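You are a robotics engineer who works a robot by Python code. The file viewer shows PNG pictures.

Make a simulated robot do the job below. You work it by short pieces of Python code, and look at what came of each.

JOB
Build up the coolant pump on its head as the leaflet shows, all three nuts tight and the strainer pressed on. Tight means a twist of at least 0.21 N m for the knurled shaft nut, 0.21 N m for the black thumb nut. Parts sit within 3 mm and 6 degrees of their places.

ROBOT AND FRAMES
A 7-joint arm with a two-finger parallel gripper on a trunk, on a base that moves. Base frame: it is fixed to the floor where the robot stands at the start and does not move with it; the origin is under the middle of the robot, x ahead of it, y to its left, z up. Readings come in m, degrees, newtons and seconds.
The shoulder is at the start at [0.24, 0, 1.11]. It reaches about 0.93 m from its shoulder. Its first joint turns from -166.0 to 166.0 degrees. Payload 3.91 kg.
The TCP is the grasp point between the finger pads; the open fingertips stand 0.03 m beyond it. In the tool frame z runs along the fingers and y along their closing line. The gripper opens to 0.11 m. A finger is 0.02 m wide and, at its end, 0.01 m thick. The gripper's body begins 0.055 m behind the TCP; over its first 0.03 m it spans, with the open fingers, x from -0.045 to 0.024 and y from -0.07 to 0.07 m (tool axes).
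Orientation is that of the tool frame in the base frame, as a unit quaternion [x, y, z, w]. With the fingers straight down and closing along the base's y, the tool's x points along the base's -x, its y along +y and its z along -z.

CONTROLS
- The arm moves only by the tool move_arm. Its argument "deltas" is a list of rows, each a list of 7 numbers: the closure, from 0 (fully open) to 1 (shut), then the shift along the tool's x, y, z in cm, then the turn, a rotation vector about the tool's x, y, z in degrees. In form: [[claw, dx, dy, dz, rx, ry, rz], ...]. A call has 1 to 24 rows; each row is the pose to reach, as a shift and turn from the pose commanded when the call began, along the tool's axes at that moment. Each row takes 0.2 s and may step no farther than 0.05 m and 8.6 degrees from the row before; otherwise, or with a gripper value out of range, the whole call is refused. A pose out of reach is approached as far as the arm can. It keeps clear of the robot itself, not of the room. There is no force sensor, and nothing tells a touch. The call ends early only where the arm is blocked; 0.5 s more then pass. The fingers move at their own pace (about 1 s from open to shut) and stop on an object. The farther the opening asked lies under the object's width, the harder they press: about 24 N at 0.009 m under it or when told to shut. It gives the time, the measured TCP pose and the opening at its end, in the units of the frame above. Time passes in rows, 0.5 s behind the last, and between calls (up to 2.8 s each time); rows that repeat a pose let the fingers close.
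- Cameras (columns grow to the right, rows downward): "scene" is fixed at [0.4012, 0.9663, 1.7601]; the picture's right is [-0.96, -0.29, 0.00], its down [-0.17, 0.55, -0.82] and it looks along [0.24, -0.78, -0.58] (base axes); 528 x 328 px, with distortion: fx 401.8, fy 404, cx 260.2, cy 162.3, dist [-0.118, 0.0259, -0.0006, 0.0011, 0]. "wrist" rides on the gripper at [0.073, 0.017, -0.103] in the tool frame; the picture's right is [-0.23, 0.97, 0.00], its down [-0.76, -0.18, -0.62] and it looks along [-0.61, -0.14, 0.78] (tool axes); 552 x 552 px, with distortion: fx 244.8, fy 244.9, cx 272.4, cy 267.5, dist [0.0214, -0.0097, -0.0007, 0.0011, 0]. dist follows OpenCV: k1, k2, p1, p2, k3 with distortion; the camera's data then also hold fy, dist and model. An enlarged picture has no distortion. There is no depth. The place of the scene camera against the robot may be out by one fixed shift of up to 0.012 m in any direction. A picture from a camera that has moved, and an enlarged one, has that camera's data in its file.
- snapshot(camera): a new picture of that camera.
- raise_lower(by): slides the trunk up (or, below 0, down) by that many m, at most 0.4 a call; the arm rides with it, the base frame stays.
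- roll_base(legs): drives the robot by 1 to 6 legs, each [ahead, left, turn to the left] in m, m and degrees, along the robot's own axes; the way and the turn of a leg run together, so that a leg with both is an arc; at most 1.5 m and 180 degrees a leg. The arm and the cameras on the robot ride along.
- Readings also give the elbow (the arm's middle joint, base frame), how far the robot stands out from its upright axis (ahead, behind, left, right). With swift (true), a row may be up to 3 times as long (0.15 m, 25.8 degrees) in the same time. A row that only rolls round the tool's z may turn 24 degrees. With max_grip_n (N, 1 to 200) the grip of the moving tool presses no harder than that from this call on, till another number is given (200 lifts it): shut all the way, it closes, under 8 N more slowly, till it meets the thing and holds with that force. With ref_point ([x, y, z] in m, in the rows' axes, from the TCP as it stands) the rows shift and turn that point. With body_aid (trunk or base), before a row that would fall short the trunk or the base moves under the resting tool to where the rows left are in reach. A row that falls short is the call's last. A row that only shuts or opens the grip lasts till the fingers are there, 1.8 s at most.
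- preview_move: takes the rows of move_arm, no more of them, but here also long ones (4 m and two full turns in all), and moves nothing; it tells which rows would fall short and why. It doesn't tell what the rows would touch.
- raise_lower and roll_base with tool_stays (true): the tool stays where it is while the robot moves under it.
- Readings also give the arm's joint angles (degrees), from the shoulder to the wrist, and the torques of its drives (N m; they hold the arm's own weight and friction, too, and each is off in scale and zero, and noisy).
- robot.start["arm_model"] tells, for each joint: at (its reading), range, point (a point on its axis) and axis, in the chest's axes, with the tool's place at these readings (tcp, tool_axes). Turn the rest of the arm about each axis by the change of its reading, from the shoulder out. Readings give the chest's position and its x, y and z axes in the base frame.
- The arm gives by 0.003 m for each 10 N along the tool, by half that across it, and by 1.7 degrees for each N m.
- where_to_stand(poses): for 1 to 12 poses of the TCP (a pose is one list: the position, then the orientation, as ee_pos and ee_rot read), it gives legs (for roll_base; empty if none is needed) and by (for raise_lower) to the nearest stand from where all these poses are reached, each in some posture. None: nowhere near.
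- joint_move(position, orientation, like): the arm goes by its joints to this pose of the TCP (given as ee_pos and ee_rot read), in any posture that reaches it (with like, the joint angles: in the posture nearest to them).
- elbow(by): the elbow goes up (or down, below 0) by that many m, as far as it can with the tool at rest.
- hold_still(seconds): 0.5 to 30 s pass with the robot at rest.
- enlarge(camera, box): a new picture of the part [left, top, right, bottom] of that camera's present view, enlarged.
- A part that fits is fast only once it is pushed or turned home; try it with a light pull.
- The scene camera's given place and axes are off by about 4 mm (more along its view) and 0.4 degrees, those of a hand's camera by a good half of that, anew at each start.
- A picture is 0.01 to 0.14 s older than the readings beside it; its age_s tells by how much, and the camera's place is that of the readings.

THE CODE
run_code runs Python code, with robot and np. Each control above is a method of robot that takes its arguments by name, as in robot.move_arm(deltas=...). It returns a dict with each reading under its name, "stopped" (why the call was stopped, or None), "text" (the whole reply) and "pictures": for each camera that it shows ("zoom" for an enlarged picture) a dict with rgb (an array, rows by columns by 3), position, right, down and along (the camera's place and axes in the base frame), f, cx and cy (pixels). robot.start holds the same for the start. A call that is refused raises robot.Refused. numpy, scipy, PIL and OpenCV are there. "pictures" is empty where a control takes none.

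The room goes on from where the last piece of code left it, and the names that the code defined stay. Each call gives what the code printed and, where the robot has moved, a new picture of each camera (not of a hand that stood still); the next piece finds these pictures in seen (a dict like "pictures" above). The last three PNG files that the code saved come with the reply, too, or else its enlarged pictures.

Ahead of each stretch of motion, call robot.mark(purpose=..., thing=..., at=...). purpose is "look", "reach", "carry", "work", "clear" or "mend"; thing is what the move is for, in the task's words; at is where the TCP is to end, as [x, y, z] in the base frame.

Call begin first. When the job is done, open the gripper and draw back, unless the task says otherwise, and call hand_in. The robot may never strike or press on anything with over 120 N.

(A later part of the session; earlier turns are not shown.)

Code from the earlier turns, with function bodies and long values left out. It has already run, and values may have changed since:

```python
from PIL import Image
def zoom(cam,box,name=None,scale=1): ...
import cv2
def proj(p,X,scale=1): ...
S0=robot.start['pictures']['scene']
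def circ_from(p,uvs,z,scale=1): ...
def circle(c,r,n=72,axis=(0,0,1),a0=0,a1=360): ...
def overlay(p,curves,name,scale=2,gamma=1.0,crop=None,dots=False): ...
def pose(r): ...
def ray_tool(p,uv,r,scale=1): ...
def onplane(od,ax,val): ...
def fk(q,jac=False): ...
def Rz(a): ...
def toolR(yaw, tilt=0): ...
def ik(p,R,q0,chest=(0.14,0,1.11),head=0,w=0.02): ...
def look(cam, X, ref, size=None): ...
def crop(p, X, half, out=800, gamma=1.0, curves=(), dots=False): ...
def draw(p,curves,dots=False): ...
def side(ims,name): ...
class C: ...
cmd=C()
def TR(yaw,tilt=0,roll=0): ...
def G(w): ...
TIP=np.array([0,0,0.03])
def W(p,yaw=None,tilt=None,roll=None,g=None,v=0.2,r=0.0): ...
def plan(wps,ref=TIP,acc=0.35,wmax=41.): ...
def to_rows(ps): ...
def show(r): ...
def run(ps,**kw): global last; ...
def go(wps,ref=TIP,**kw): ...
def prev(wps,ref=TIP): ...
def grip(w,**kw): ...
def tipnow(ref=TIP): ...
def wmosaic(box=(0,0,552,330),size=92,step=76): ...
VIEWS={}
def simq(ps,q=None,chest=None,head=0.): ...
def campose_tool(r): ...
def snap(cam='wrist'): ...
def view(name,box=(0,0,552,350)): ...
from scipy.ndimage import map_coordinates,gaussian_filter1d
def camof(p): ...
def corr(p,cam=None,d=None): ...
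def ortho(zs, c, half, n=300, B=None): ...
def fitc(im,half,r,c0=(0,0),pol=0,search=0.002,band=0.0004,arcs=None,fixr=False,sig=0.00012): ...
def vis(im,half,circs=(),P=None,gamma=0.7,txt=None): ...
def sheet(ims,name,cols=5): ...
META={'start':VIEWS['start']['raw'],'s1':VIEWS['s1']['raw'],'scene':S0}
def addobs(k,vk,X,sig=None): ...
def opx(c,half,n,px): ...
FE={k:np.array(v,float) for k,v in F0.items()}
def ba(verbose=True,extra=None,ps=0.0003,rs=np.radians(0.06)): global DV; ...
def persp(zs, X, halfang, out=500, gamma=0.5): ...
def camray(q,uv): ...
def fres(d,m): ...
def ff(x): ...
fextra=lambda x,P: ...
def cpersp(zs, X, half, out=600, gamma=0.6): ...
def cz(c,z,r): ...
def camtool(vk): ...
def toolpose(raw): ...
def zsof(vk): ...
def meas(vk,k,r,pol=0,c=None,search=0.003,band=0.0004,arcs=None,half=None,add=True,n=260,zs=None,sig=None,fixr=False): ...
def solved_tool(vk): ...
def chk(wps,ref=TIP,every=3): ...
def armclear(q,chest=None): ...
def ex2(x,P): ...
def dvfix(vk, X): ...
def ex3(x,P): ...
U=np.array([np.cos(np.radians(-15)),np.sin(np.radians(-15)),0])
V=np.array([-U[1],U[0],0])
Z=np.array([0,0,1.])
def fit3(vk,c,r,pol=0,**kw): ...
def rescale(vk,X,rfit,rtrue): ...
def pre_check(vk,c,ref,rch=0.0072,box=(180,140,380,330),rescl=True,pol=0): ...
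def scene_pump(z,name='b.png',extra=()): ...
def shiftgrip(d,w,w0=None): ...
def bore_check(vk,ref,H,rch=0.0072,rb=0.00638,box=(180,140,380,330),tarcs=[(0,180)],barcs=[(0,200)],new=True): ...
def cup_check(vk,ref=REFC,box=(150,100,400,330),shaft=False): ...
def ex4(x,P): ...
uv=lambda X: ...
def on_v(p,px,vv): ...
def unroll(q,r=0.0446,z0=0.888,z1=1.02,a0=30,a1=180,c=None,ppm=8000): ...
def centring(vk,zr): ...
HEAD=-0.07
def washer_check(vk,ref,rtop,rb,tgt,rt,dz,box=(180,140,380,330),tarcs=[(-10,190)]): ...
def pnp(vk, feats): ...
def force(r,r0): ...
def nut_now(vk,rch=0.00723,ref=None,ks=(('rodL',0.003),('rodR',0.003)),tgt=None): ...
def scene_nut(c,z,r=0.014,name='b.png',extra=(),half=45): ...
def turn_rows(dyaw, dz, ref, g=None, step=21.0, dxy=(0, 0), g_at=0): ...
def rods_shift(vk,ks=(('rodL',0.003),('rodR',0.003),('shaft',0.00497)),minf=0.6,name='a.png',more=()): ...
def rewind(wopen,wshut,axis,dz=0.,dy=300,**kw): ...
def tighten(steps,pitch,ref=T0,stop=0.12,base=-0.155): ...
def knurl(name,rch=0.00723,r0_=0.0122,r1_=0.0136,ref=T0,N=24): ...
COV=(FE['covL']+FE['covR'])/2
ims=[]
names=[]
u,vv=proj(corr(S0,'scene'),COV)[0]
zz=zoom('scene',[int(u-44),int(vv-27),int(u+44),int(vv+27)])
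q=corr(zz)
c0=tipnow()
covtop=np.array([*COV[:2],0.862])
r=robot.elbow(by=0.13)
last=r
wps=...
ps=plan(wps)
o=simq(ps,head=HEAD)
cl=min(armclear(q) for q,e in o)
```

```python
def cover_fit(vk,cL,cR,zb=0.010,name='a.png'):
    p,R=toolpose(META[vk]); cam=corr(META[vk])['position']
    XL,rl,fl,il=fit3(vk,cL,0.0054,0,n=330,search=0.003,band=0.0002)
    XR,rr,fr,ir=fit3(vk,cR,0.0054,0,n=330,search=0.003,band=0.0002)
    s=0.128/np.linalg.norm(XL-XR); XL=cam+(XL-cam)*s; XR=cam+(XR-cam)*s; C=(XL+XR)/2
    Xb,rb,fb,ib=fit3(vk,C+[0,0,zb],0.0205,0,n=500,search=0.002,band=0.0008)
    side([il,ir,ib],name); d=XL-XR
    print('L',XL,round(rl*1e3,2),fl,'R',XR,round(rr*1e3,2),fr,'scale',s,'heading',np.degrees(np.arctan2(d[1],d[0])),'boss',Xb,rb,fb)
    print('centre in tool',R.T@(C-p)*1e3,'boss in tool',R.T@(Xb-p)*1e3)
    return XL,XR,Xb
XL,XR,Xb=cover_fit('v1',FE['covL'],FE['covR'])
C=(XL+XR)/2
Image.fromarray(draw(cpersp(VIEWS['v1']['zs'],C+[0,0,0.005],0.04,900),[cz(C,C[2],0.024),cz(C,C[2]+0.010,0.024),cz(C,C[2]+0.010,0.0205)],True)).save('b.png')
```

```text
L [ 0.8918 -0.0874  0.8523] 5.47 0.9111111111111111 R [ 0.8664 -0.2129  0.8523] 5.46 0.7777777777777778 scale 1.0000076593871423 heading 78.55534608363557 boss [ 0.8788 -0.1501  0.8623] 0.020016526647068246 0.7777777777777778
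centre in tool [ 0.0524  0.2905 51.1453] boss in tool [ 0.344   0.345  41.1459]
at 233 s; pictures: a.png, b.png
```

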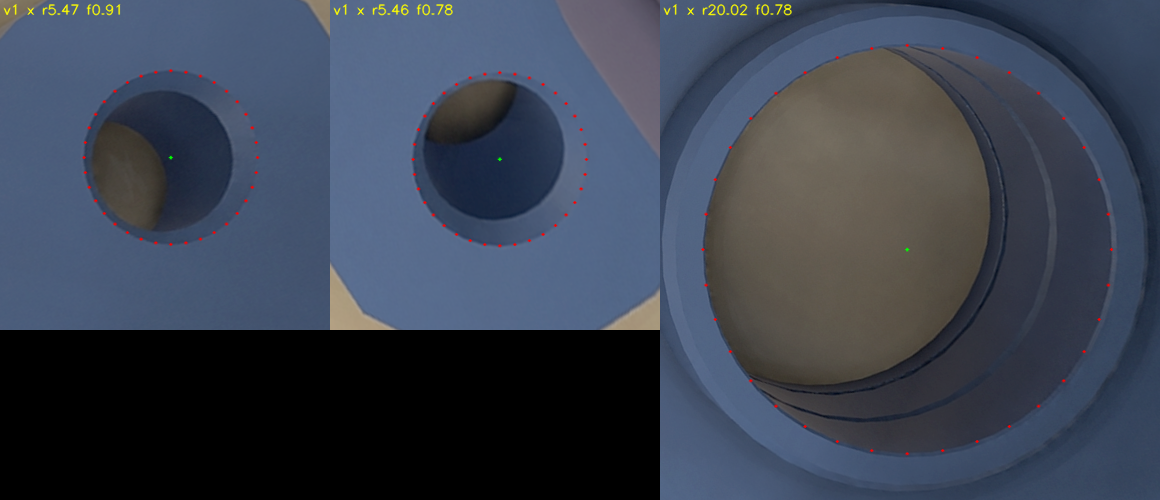

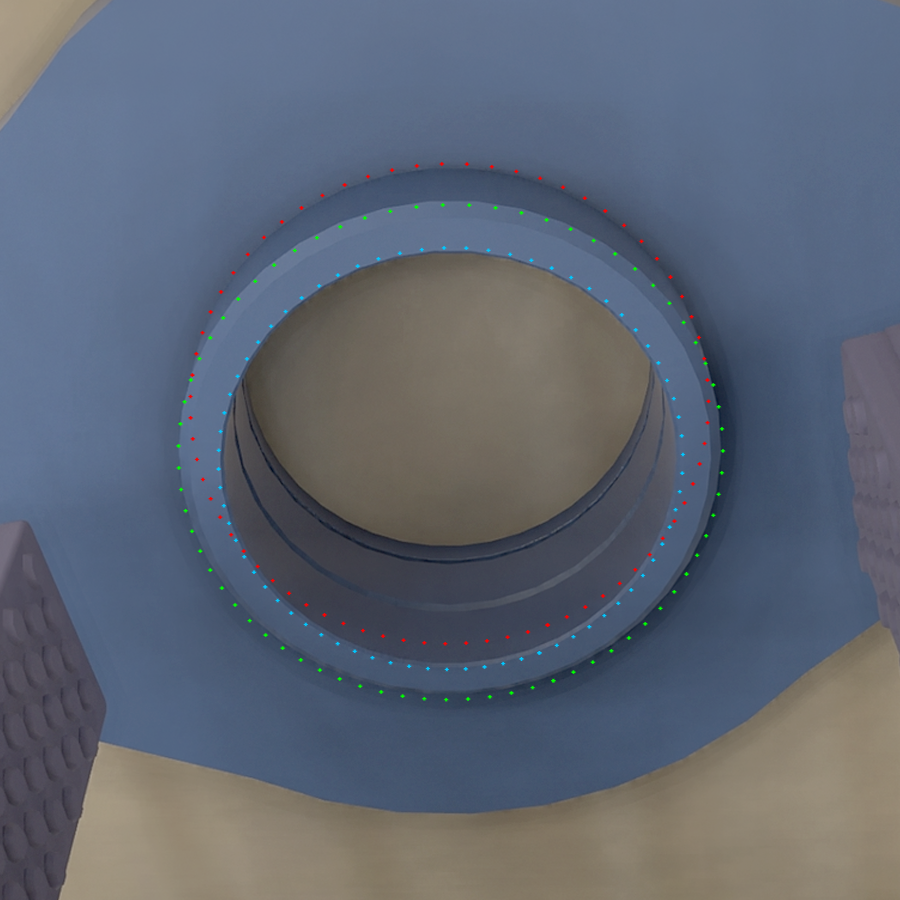

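```python
c=tipnow()+cmd.R@np.array([0.0002,0.0003,0.0198])
go([W(c,g=G(0.058),v=0.06)])
grip(0.037,max_grip_n=200)
print('clear',armclear(np.array(last['joint angles'])))
REFV=np.array([0,0,0.0313])
RC=(FE['rodL']+FE['rodR'])/2
hov=RC+0.024*U+[0,0,0.012+0.008]
c1=tipnow(REFV)
wps=[W(c1+[0,0,0.03],v=0.1,r=0.01),W([*(c1-0.02*U)[:2],1.02],r=0.08),W(hov+0.075*U+[0,0,0.012],yaw=166,r=0.04),W(hov,yaw=165,v=0.12)]
ps=plan(wps,REFV)
for p,a,g in ps:
    x=p+TR(*a)@REFV; print(np.round([(x-RC)@U,(x-RC)@V,x[2]],3),end=' ')
print(); 
if 0.044<last['opening']<0.050:
    robot.mark(purpose='carry',thing='blue cover',at=[float(RC[0]),float(RC[1]),1.0498])
    go(wps,REFV)
    v=view('v2'); META['v2']=v['raw']; Image.fromarray(v['raw']['rgb']).save('a.png')
```

```text
t 233.6 tcp [ 0.8784 -0.151   0.8836] err mm [-0.2 -0.8 -0.6] deg [ 0.11 -0.01  0.15] open 0.0577 stopped None
   q [-23.2, 89.3, 101.8, 66.2, 85.9, 79.1, 148.6] elbow [0.5952, 0.0597, 1.156] chest z 1.1663 tau [-0.23, 20.9, -9.19, -1.37, 0.07, -0.22, -0.2]
t 234.4 tcp [ 0.8785 -0.1508  0.8835] err mm [-0.1 -0.6 -0.7] deg [ 0.11 -0.01  0.15] open 0.0476 stopped None
   q [-23.2, 89.3, 101.8, 66.2, 86.0, 79.1, 148.6] elbow [0.5952, 0.0597, 1.156] chest z 1.1663 tau [-0.06, 21.02, -9.42, -0.99, -0.09, -0.15, -0.15]
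clear 0.09458724365588324
[ 0.215 -0.016  0.859] [ 0.215 -0.016  0.876] [ 0.212 -0.016  0.903] [ 0.207 -0.016  0.939] [ 0.2   -0.016  0.975] [ 0.185 -0.014  1.009] [ 0.16  -0.01   1.036] [ 0.127 -0.005  1.053] [ 0.097 -0.001  1.062] [ 0.07  -0.     1.062] [0.048 0.    1.059] [ 0.03  -0.     1.056] [ 0.024 -0.     1.055] 
t 237.3 tcp [ 0.699  -0.0857  1.0864] err mm [ 0.5 -0.3 -0.3] deg [0.16 0.33 0.3 ] open 0.0476 stopped None
   q [-52.8, 107.0, 82.6, 110.4, 71.4, 91.0, 135.8] elbow [0.4866, 0.2046, 1.276] chest z 1.1662 tau [0.05, 15.27, -12.36, -4.0, -0.07, -0.13, -0.15]
at 237 s; pictures: scene, wrist, a.png
```

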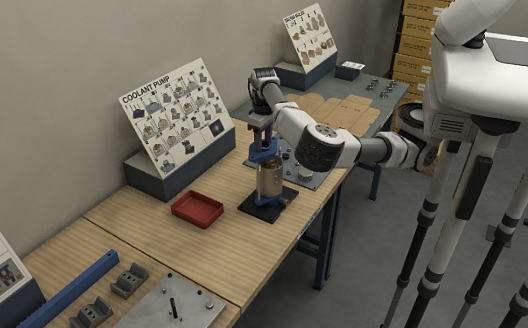

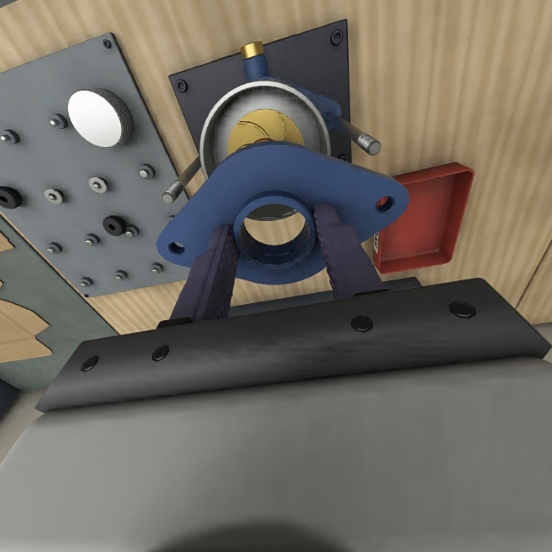

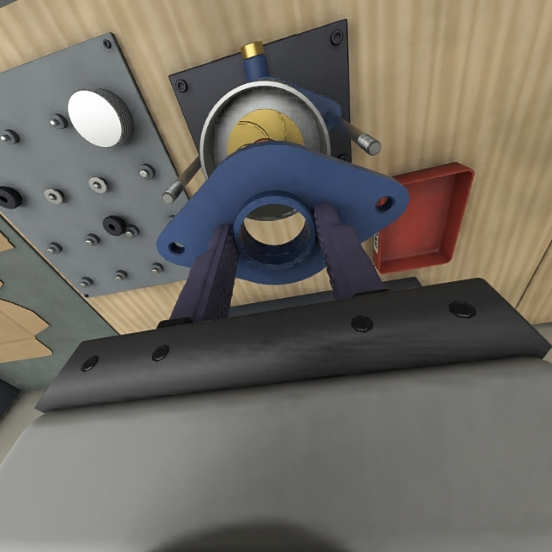

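```python
vk='v2'; p,R=toolpose(META[vk]); cam=corr(META[vk])['position']
cc=p+R@REFV
XL,XR,Xb=cover_fit(vk,cc+0.064*V,cc-0.064*V)
RL,r1,f1,i1=fit3(vk,FE['rodL'],0.003,0,n=330,search=0.0025,band=0.0002)
RR_,r2,f2,i2=fit3(vk,FE['rodR'],0.003,0,n=330,search=0.0025,band=0.0002)
s=0.128/np.linalg.norm(RL-RR_); RL=cam+(RL-cam)*s; RR_=cam+(RR_-cam)*s; d=RL-RR_
print(RL,RR_,r1,r2,f1,f2,s,'rod heading',np.degrees(np.arctan2(d[1],d[0])))
print('rods-holes',((RL+RR_)/2-(XL+XR)/2)*1e3, 'tool z',R[:,2])
side([i1,i2],'b.png')
```

```text
L [ 0.7168 -0.0245  1.0542] 5.48 0.8777777777777778 R [ 0.6842 -0.1483  1.0542] 5.39 0.6444444444444445 scale 0.9944884014392774 heading 75.24133251076951 boss [ 0.7003 -0.0862  1.0642] 0.019902179128077038 0.7111111111111111
centre in tool [ 0.1262 -0.0567 30.5757] boss in tool [ 0.4177  0.1621 20.5779]
[ 0.6922 -0.018   1.0342] [ 0.6593 -0.1417  1.0343] 0.002957580945274709 0.002948316229767413 1.0 1.0 1.0077963019536966 rod heading 75.10039536662504
rods-holes [-24.7159   6.5875 -19.9883] tool z [-0.0048  0.0047 -1.    ]
at 237 s; pictures: a.png, b.png
```

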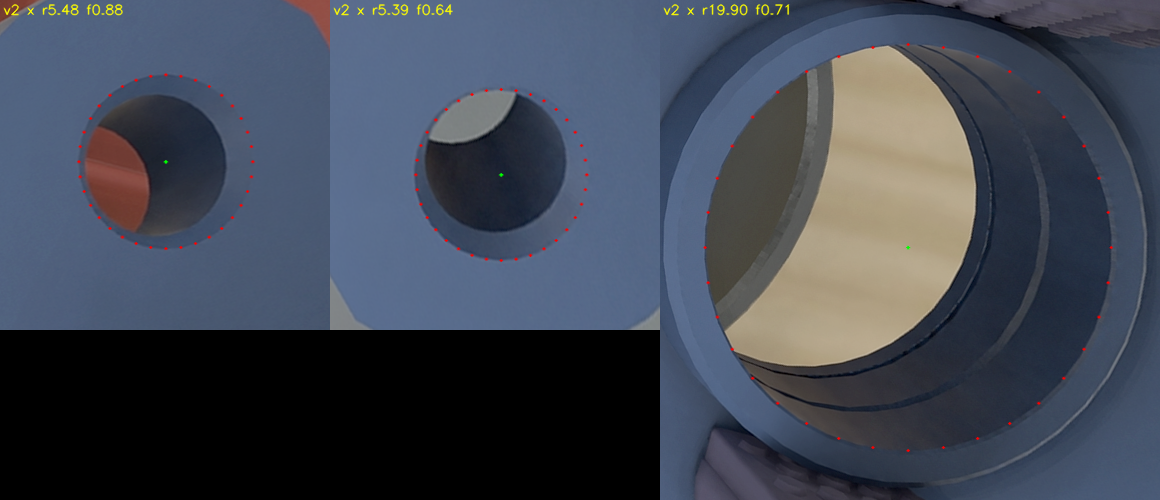

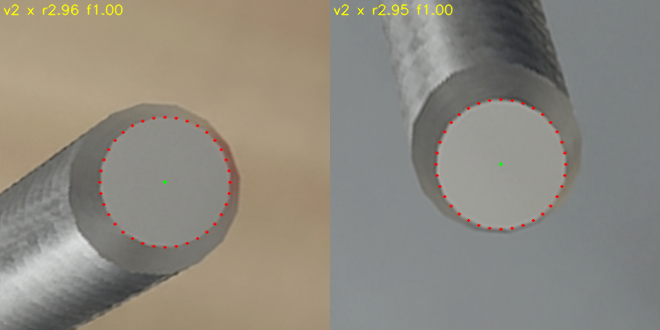

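```python
r0=last
d=(RL+RR_)/2-(XL+XR)/2; c=tipnow(REFV); top=c+d   # command at which the plate's top is level with the rod tips
go([W(top+[0,0,0.0145],yaw=164.95,v=0.08,r=0.003),W(top+[0,0,0.006],v=0.02)],REFV)
force(last,r0)
v=view('v3'); META['v3']=v['raw']; p,R=toolpose(v['raw']); cc=p+R@REFV
XL3,XR3,_=cover_fit('v3',cc+0.064*V,cc-0.064*V)
```

```text
t 238.6 tcp [ 0.6744 -0.0791  1.072 ] err mm [ 0.6 -0.2 -0.7] deg [0.16 0.33 0.35] open 0.0476 stopped None
   q [-56.1, 106.1, 82.5, 116.1, 72.0, 89.7, 133.8] elbow [0.4725, 0.22, 1.2676] chest z 1.1662 tau [-0.55, 14.58, -12.12, -3.52, 0.04, -0.21, -0.13]
   hand pushes with F [ 0.   0.5 -1.7] tau7 0.02
L [ 0.6898 -0.0174  1.0412] 5.47 1.0 R [ 0.6571 -0.1411  1.0412] 5.48 0.6555555555555556 scale 0.9952434670495491 heading 75.2153622501789 boss [ 0.675  -0.0811  1.0512] 0.020847367501330132 0.23333333333333334
centre in tool [ 0.062  -0.0543 30.6746] boss in tool [-1.8378 -1.3919 20.6592]
at 239 s; pictures: scene, wrist, a.png
```

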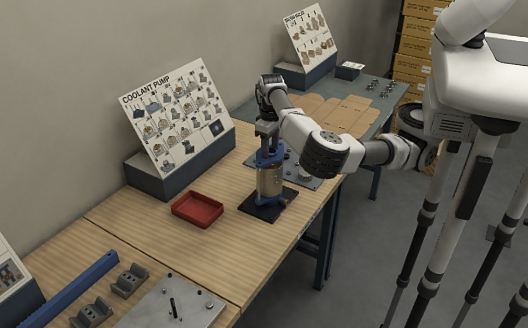

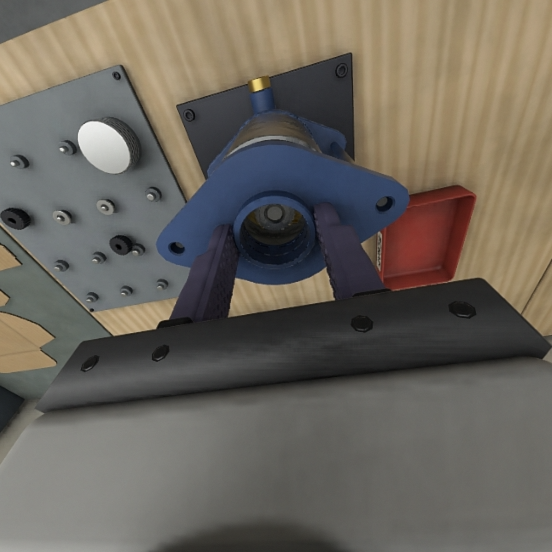

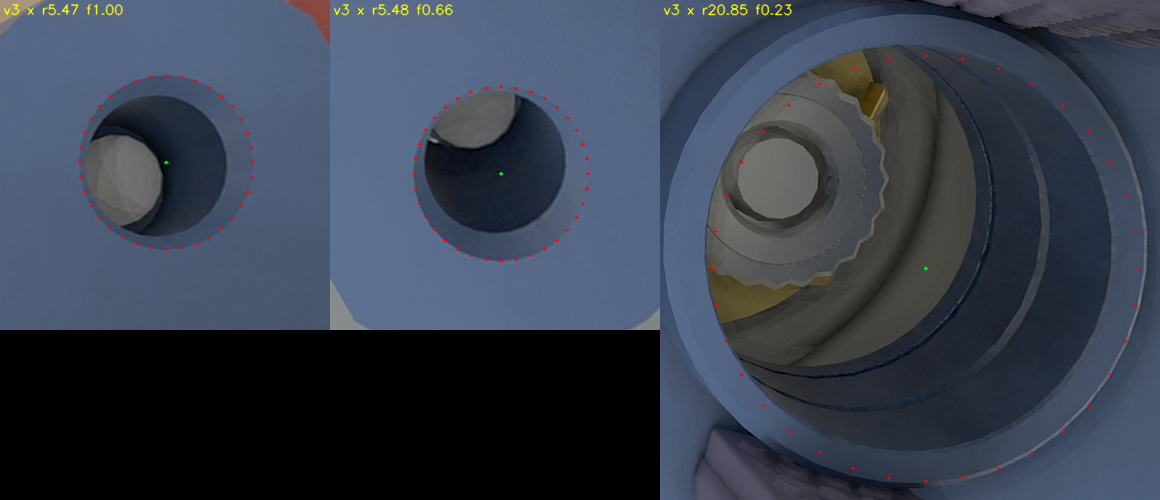

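```python
r0=last
go([W(top+[0,0,-0.012],v=0.04),W(top+[0,0,-0.0175],v=0.015)],REFV)
force(last,r0)
def cover_seat(vk):
    v=view(vk); META[vk]=v['raw']; p,R=toolpose(v['raw']); cam=corr(META[vk])['position']
    RL,r1,f1,i1=fit3(vk,FE['rodL'],0.003,0,n=330,search=0.0025,band=0.0002)
    RR_,r2,f2,i2=fit3(vk,FE['rodR'],0.003,0,n=330,search=0.0025,band=0.0002)
    s=0.128/np.linalg.norm(RL-RR_); RL=cam+(RL-cam)*s; RR_=cam+(RR_-cam)*s; M=(RL+RR_)/2
    print('rods',RL,RR_,f1,f2,'mid in tool',R.T@(M-p)*1e3)
    ims=[draw(cpersp(v['zs'],X-[0,0,0.01],0.018,500),[cz(X,X[2]-0.0169,0.00547)],True) for X in (RL,RR_)]
    ims.append(draw(cpersp(v['zs'],M-[0,0,0.01],0.03,500),[cz(M,M[2]-0.0069,0.020)],True))
    side(ims,'a.png'); return RL,RR_
cover_seat('v4')
scene_pump(1.01)
```

```text
t 239.8 tcp [ 0.6753 -0.0795  1.0492] err mm [ 1.5 -0.6 -0. ] deg [0.16 0.33 0.23] open 0.0476 stopped None
   q [-55.9, 104.7, 84.9, 117.1, 74.5, 88.0, 133.1] elbow [0.4742, 0.2209, 1.2615] chest z 1.1663 tau [0.29, 14.6, -10.96, -2.44, -0.22, -0.18, -0.23]
   hand pushes with F [-1.5 -1.4 -2.7] tau7 -0.1
rods [ 0.6909 -0.0172  1.0348] [ 0.6578 -0.1408  1.0348] 0.9111111111111111 1.0 mid in tool [ 0.2933  0.4099 14.7609]
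at 240 s; pictures: scene, wrist, a.png, b.png
```

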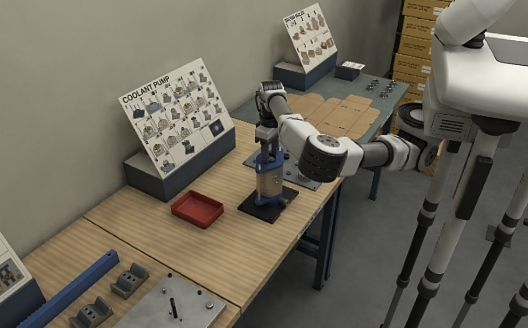

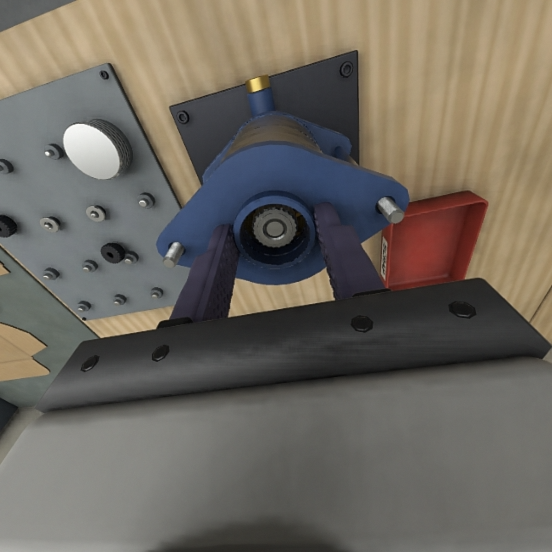

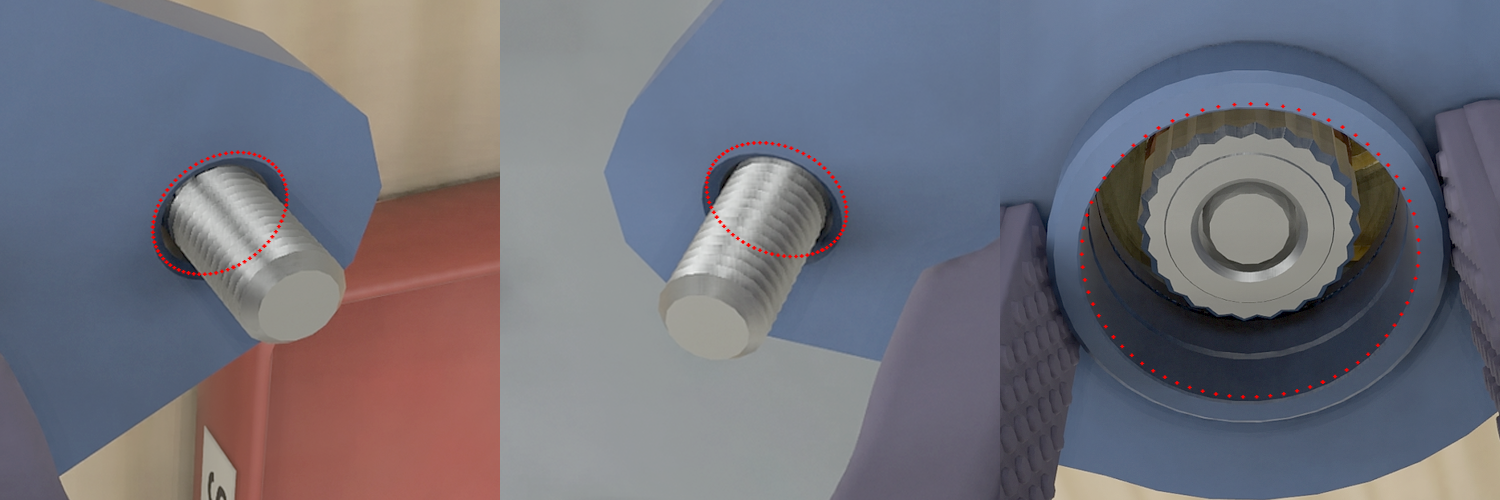

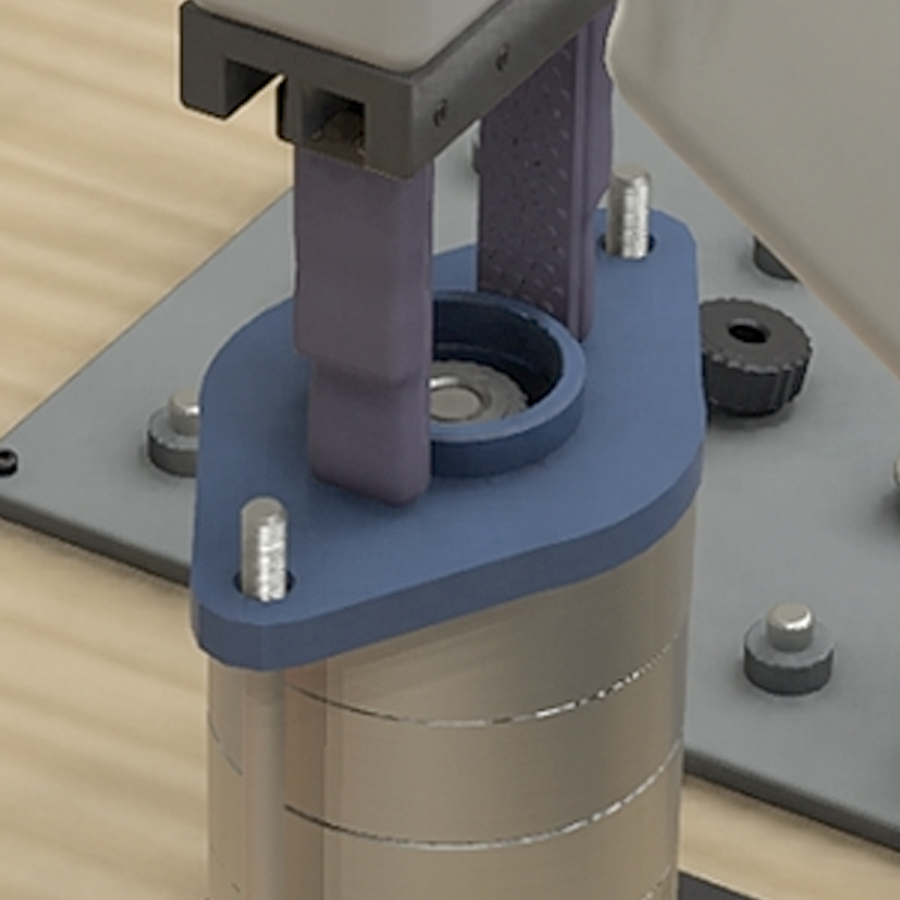

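```python
r0=last
go([W(top+[-0.0005,0.0002,-0.0192],v=0.01)],REFV)
force(last,r0)
RL,RR_=cover_seat('v5')
p,R=toolpose(META['v5']); cc=p+R@REFV
XL3,XR3,_=cover_fit('v5',cc+0.064*V,cc-0.064*V,name='c.png')
q=scene_pump(1.01)
```

```text
t 240.4 tcp [ 0.6749 -0.0795  1.0492] err mm [ 1.6 -0.8  1.7] deg [0.14 0.21 0.23] open 0.0476 stopped None
   q [-55.9, 104.7, 84.9, 117.2, 74.6, 88.0, 133.1] elbow [0.4742, 0.2209, 1.2615] chest z 1.1663 tau [-0.15, 12.27, -8.83, -1.49, -0.32, 0.04, -0.29]
   hand pushes with F [-1.1  0.8 -6.7] tau7 -0.06
rods [ 0.6909 -0.0172  1.0348] [ 0.658  -0.1408  1.0348] 0.9 1.0 mid in tool [-0.1845  0.5972 14.6569]
L [ 0.6906 -0.0175  1.0187] 5.46 0.7555555555555555 R [ 0.6576 -0.1412  1.0187] 5.45 0.6888888888888889 scale 0.9958997302735341 heading 75.04786645058557 boss [ 0.6739 -0.0793  1.0287] 0.019916704473215648 0.8888888888888888
centre in tool [ 0.0253  0.0706 30.7618] boss in tool [ 0.25    0.1342 20.7627]
at 240 s; pictures: scene, wrist, a.png, c.png, b.png
```

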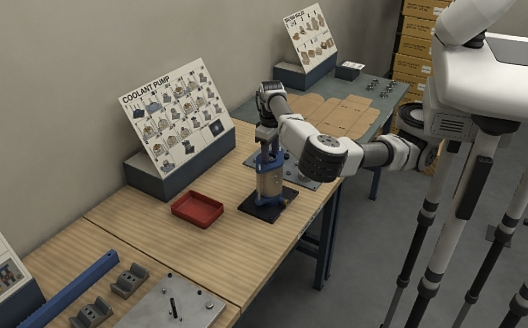

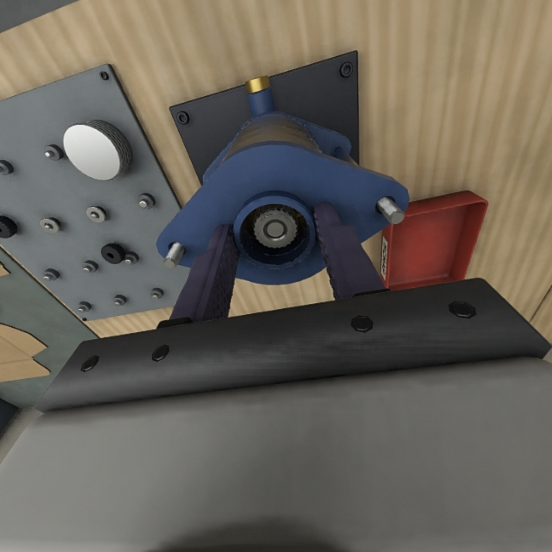

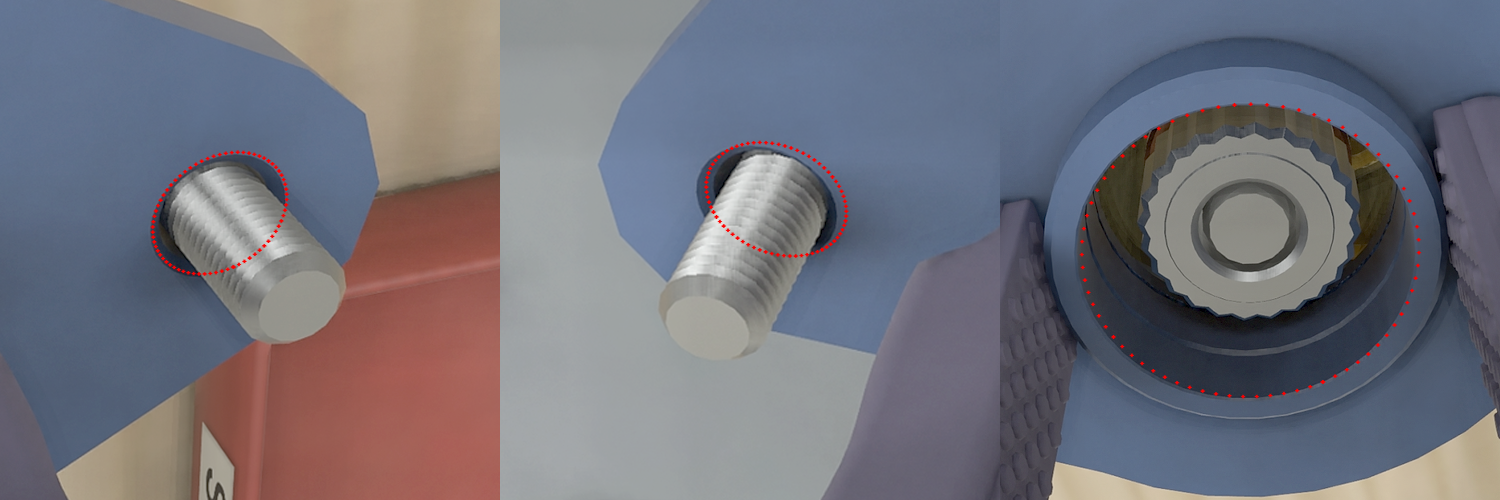

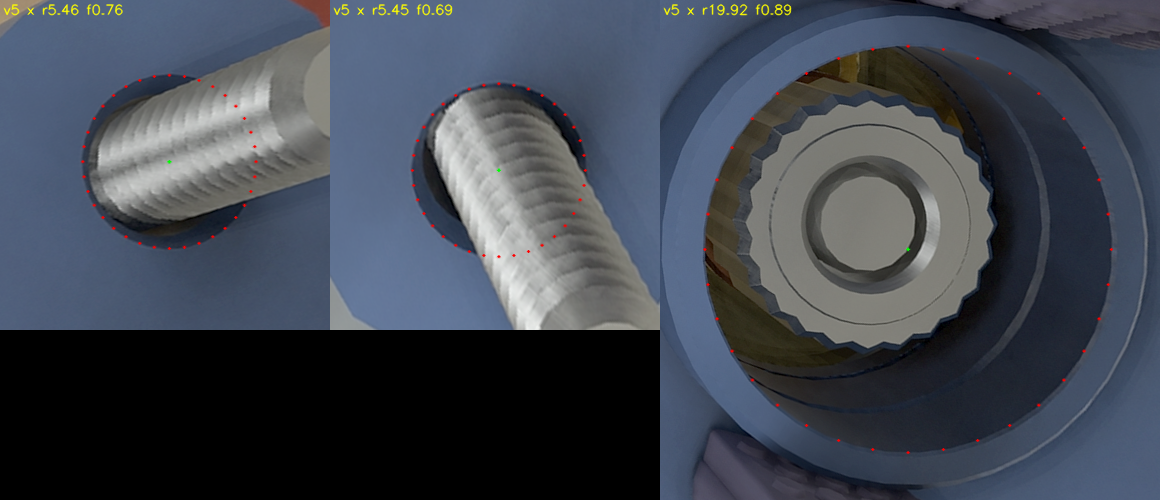

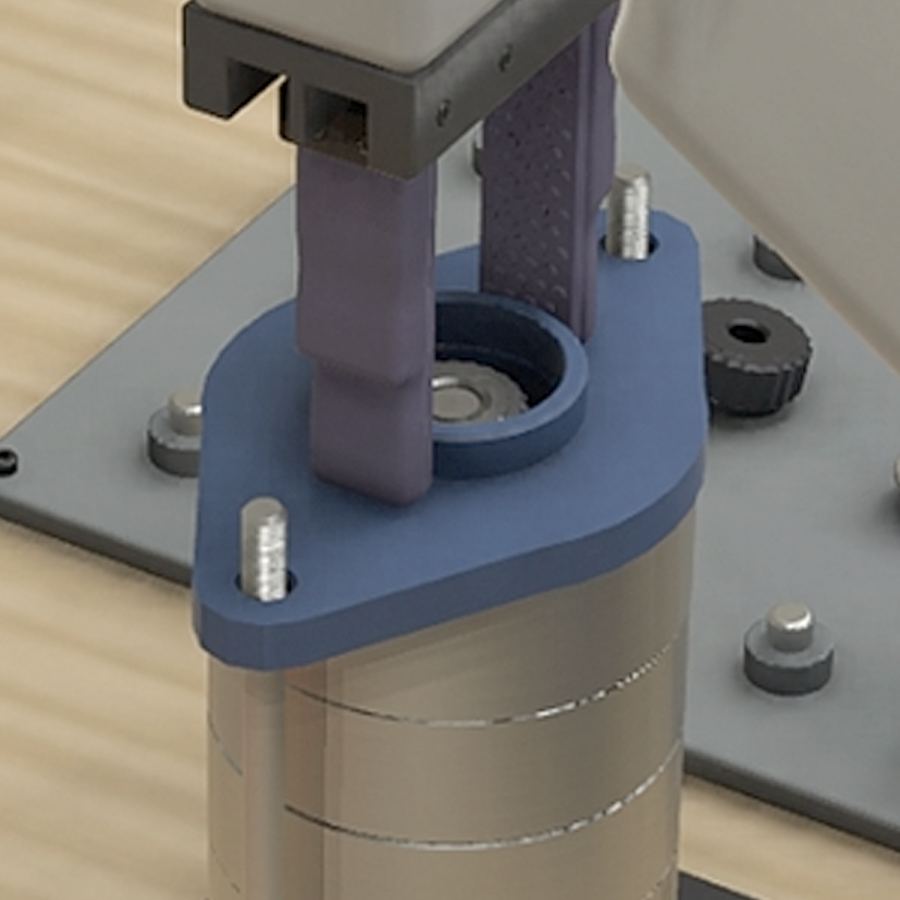

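```python
XL1,XR1,_=cover_fit('v1',FE['covL'],FE['covR'],name='c.png'); C1=(XL1+XR1)/2
im=ortho(VIEWS['v1']['zs'],C1,0.055,700)
X,rr,ff,imf=fit3('v1',C1,0.046,0,n=600,search=0.002,band=0.0003,arcs=[(145,195)],fixr=False); print(X-C1,rr,ff)
# radial profile toward the camera side and away from it
for hd in (168.6,-11.4):
    e=np.array([np.cos(np.radians(hd)),np.sin(np.radians(hd)),0]); 
    B=np.c_[e,np.cross(Z,e),Z]; o=ortho(VIEWS['v1']['zs'],C1+e*0.048,0.012,240,B).astype(float)
    pr=o[115:125].mean((0,2)); g=np.abs(np.gradient(gaussian_filter1d(pr,1))); idx=[i for i in range(2,238) if g[i]>0.8 and g[i]>=g[i-1] and g[i]>g[i+1]]
    print(hd,[(round(48+(i-119.5)*0.1,1),round(g[i],1)) for i in idx])
def outline(C,hd,z,rm=0.046,re=0.012):
    e=np.array([np.cos(np.radians(hd)),np.sin(np.radians(hd)),0]); P=np.vstack([circle(C,rm,200),circle(C+0.064*e,re,100),circle(C-0.064*e,re,100)]); h=cv2.convexHull((P[:,:2]*1e3).astype(np.float32))[:,0]/1e3
    h=np.vstack([h,h[:1]]); s=np.r_[0,np.cumsum(np.linalg.norm(np.diff(h,axis=0),axis=1))]; t=np.linspace(0,s[-1],110)
    return np.c_[np.interp(t,s,h[:,0]),np.interp(t,s,h[:,1]),np.full(110,z)]
q0=corr(zz)
Image.fromarray(draw(crop(q0,COV,130,900,0.7),[outline(COV,78.6,0.8523),outline(COV,78.6,0.8423)],True)).save('a.png')
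Image.fromarray(draw(crop(q,[*RC[:2],1.0],120,1000,0.7),[outline(RC,75.05,1.0193),outline(RC,75.05,1.0093),circle([*RC[:2],0.9805],0.0446,40,a0=20,a1=200),circle([*RC[:2],0.9525],0.0446,40,a0=20,a1=200)],True)).save('b.png')
Image.fromarray(draw(cpersp(VIEWS['v1']['zs'],C1,0.075,1000),[outline(C1,78.55,0.8523),outline(C1,78.55,0.8423)],True)).save('c.png')
```

```text
L [ 0.8918 -0.0874  0.8523] 5.47 0.9111111111111111 R [ 0.8664 -0.2129  0.8523] 5.46 0.7777777777777778 scale 1.0000076593871423 heading 78.55534608363557 boss [ 0.8788 -0.1501  0.8623] 0.020016526647068246 0.7777777777777778
centre in tool [ 0.0524  0.2905 51.1453] boss in tool [ 0.344   0.345  41.1459]
[-0.0035  0.0016  0.    ] 0.04369040910492714 1.0
168.6 [(46.0, np.float64(3.3)), (47.5, np.float64(6.5)), (48.1, np.float64(1.1)), (49.0, np.float64(2.0)), (50.1, np.float64(1.0))]
-11.4 [(46.0, np.float64(4.0)), (48.6, np.float64(1.2))]
at 240 s; pictures: a.png, b.png, c.png
```

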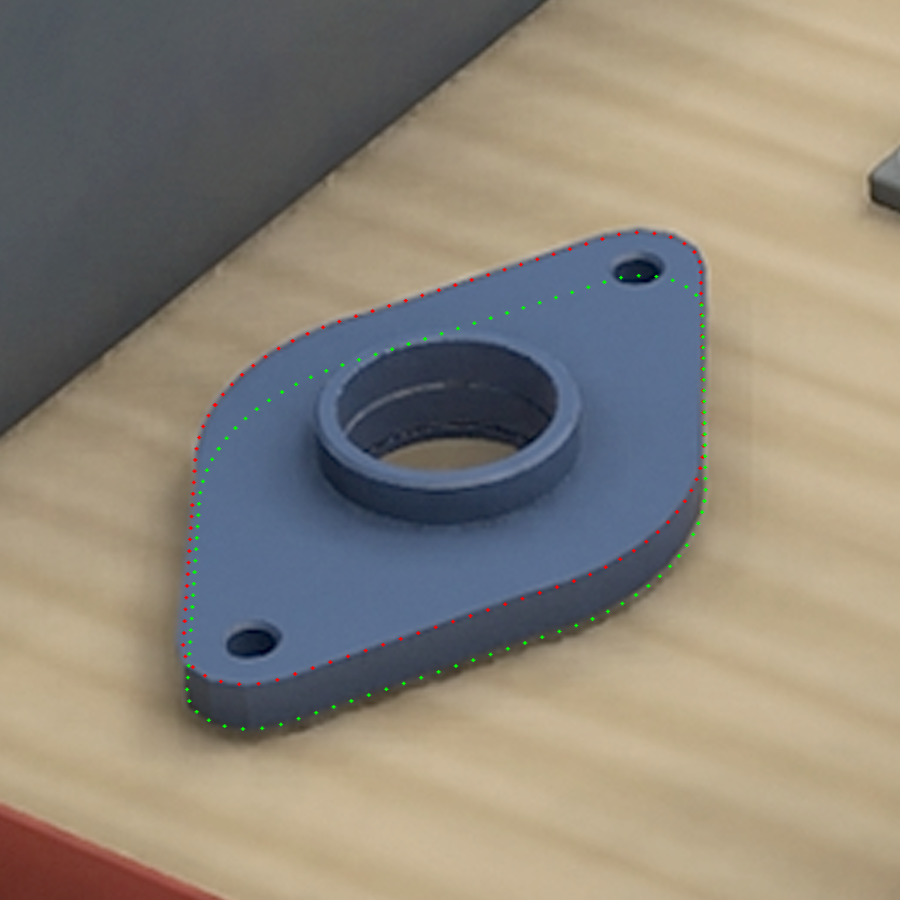

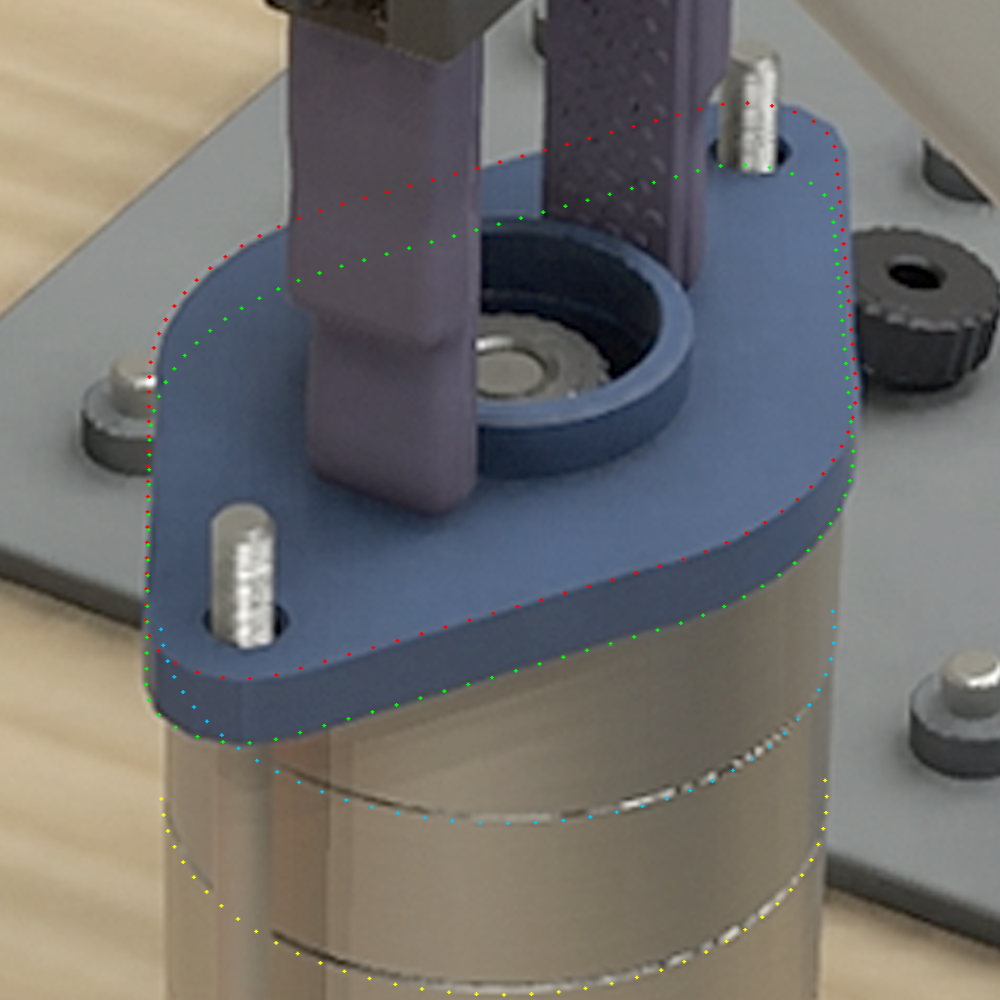

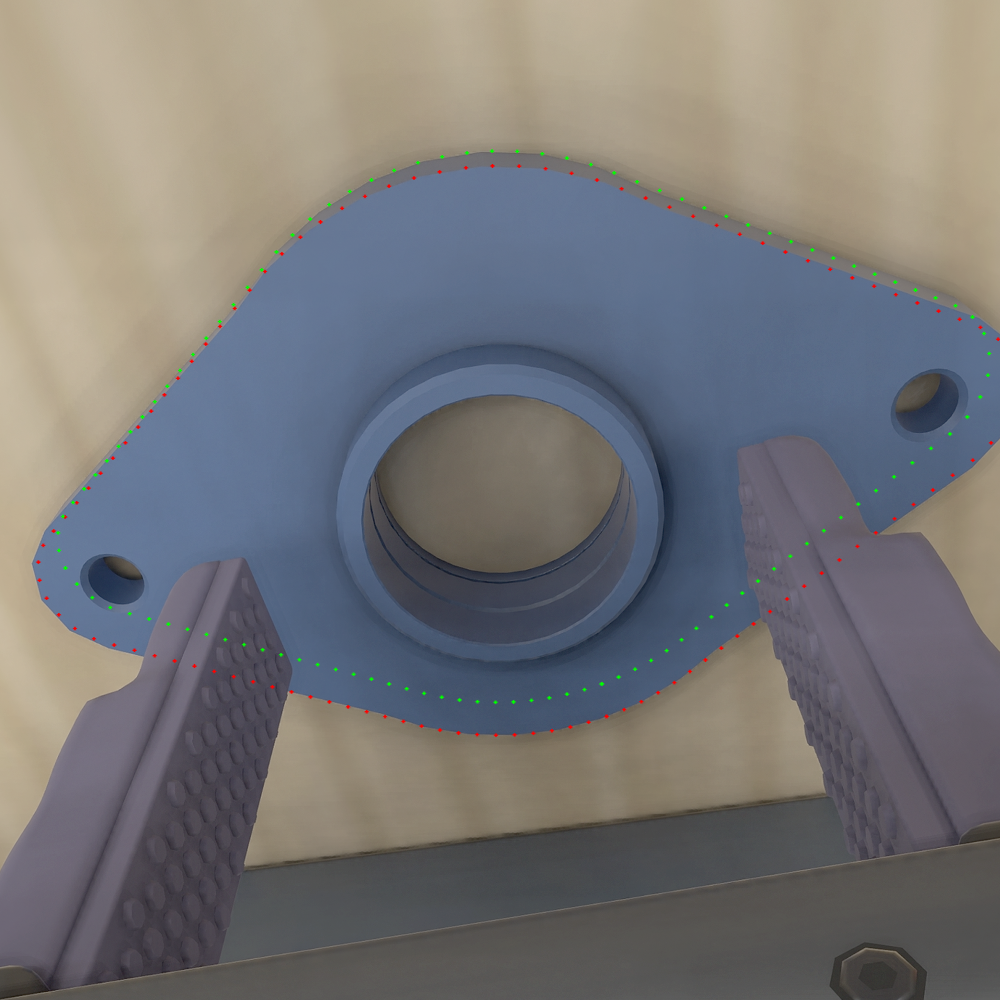

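```python
REFX=np.array([0,0,0.025])
PT=1.0193
w2=np.array([*FE['w2'][:2],0.8583]); w1=np.array([*FE['w1'][:2],0.8583])
c0=tipnow(REFX)
wps=[W(c0+[0,0,0.045],g=G(0.058),v=0.12,r=0.02),W(np.r_[(RC-0.16*V)[:2],1.07],yaw=190,g=G(0.045),r=0.06),W(w2+[0,0,0.08],yaw=205,g=G(0.038),r=0.04),W(w2+[0,0,0.016],yaw=210,v=0.12)]
chk(wps,REFX,2)
for p,a,g in plan(wps,REFX):
    x=p+TR(*a)@TIP; print(np.round([(x-RC)@U,(x-RC)@V,x[2]],3),end=' ')
```

```text
Traceback (most recent call last):
  File "code121", line 6, in <module>
    chk(wps,REFX,2)
    ~~~^^^^^^^^^^^^
  File "code31", line 4, in chk
    ps=plan(wps,ref); o=simq(ps,head=HEAD)
                        ~~~~^^^^^^^^^^^^^^
  File "code17", line 17, in simq
    pp,RR,pts,J=fk(q,True); e=np.r_[pc-pp,Rot.from_matrix(Rc@RR.T).as_rotvec()]
                ~~^^^^^^^^
  File "code13", line 8, in fk
    ps.append(R@PT[i]+t);ax.append(R@AX[i])
                ~~^^^
TypeError: 'float' object is not subscriptable
at 240 s; pictures: none, as the robot has not moved
```

```python
am=robot.start['arm_model']
PT=np.array(am['point'],float); ZCOV=1.0193
print(Rz(HEAD)@fk(np.array(last['joint angles']))[0]+np.array(last['chest position']),last['ee_pos'])
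# which globals do my helpers depend on?
import types
dep=set()
for k,f in list(globals().items()):
    if isinstance(f,types.FunctionType) and f.__globals__ is globals():
        dep|={n for n in f.__code__.co_names if n in globals() and not callable(globals()[n]) and not isinstance(globals()[n],types.ModuleType)}
print(sorted(dep))
chk(wps,REFX,2)
for p,a,g in plan(wps,REFX):
    x=p+TR(*a)@TIP; print(np.round([(x-RC)@U,(x-RC)@V,x[2]],3),end=' ')
```

```text
[ 0.6746 -0.0801  1.0509] [0.6749, -0.0795, 1.0492]
['AX', 'CAL', 'DV', 'FD', 'FE', 'FL', 'HEAD', 'LOG', 'META', 'NP', 'NR', 'NUT', 'OBS', 'PT', 'R', 'REFC', 'RNG', 'S0', 'SC0', 'SH', 'T', 'T0', 'TA', 'TCP0', 'U', 'V', 'VIEWS', 'cmd', 'fobs', 'g', 'last', 'p', 'q_at', 'r_', 'robot', 'tilt', 'x', 'yaw']
0 [ 0.673 -0.079  1.054] [-56. 105.  84. 117.  74.  88. 133.] [0.472 0.222 1.261] clear 0.230
2 [ 0.669 -0.095  1.093] [-55. 108.  80. 116.  70.  90. 129.] [0.476 0.21  1.283] clear 0.267
4 [ 0.65  -0.169  1.094] [-45. 112.  82. 117.  67.  87. 108.] [0.51  0.164 1.303] clear 0.265
6 [ 0.635 -0.24   1.073] [-34. 114.  87. 115.  67.  82.  88.] [0.542 0.108 1.312] clear 0.255
8 [ 0.63  -0.285  1.012] [-25. 111.  96. 114.  73.  76.  75.] [0.571 0.063 1.293] clear 0.213
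10 [ 0.628 -0.313  0.95 ] [-19. 107. 104. 112.  79.  71.  65.] [0.59  0.03  1.264] clear 0.172
12 [ 0.628 -0.315  0.906] [-17. 104. 109. 111.  83.  68.  60.] [0.597 0.021 1.242] clear 0.141
13 [ 0.628 -0.315  0.899] [-16. 103. 109. 111.  84.  67.  59.] [0.598 0.019 1.238] clear 0.136
14 rows: every row is in reach
[-0.002  0.     1.024] [-0.002  0.     1.043] [-0.002 -0.017  1.063] [-0.001 -0.055  1.063] [-0.001 -0.094  1.064] [ 0.    -0.132  1.06 ] [ 0.002 -0.166  1.043] [ 0.006 -0.191  1.014] [ 0.01  -0.211  0.982] [ 0.013 -0.229  0.95 ] [ 0.015 -0.238  0.92 ] [ 0.015 -0.24   0.895] [ 0.015 -0.24   0.876] [ 0.015 -0.24   0.869]
at 240 s; pictures: scene, wrist
```

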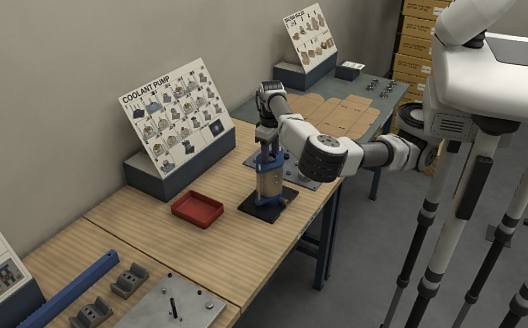

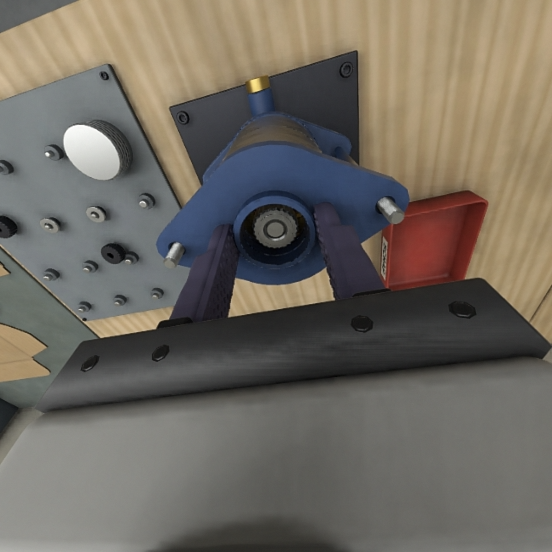

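```python
robot.mark(purpose='clear',thing='blue cover',at=[float(c0[0]),float(c0[1]),1.09])
run([(cmd.p+[0.0005,-0.0003,0.0017],(cmd.yaw,0,0),G(0.058))])
c0=tipnow(REFX)
robot.mark(purpose='reach',thing='steel washer',at=[float(w2[0]),float(w2[1]),0.8833])
wps=[W(c0+[0,0,0.043],g=G(0.058),v=0.12,r=0.02),W(np.r_[(RC-0.16*V)[:2],1.07],yaw=165,g=G(0.045),r=0.06),W(w2+[0,0,0.08],g=G(0.036),r=0.04),W(w2+[0,0,0.016],v=0.12)]
go(wps,REFX); print('clear',armclear(np.array(last['joint angles'])))
v=view('x1'); META['x1']=v['raw']; p,R=toolpose(v['raw'])
X,rr,f_,im=fit3('x1',w2,0.005,0,n=450,search=0.002,band=0.0003); X2,r2,f2,im2=fit3('x1',w2,0.0106,0,n=450,search=0.002,band=0.0005)
print(X,rr,f_,X2,r2,f2,'in tool',R.T@(X-p)*1e3)
side([im,im2,cpersp(v['zs'],w2,0.03,450)['rgb']],'a.png')
```

```text
t 241.1 tcp [ 0.6749 -0.0791  1.049 ] err mm [ 1.1 -0.1 -0.2] deg [0.13 0.1  0.1 ] open 0.0578 stopped None
   q [-56.0, 104.6, 84.9, 117.2, 74.7, 87.9, 133.1] elbow [0.4742, 0.2209, 1.2615] chest z 1.1663 tau [-0.08, 12.37, -9.08, -2.06, -0.23, -0.24, -0.13]
t 244.3 tcp [ 0.6294 -0.3144  0.899 ] err mm [ 1.7  0.8 -0.3] deg [-0.24 -0.08  0.18] open 0.0359 stopped None
   q [-18.6, 95.8, 103.5, 110.7, 89.3, 75.3, 103.4] elbow [0.5993, 0.035, 1.1924] chest z 1.1658 tau [-0.14, 15.2, -10.04, -0.67, 0.01, -0.18, -0.21]
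clear 0.11770989152860495
[ 0.6275 -0.3162  0.8583] 0.005029613366420749 0.9555555555555556 [ 0.6272 -0.3159  0.8583] 0.010865139500526028 0.7333333333333333 in tool [ 1.5484  0.1522 39.0112]
at 244 s; pictures: scene, wrist, a.png
```

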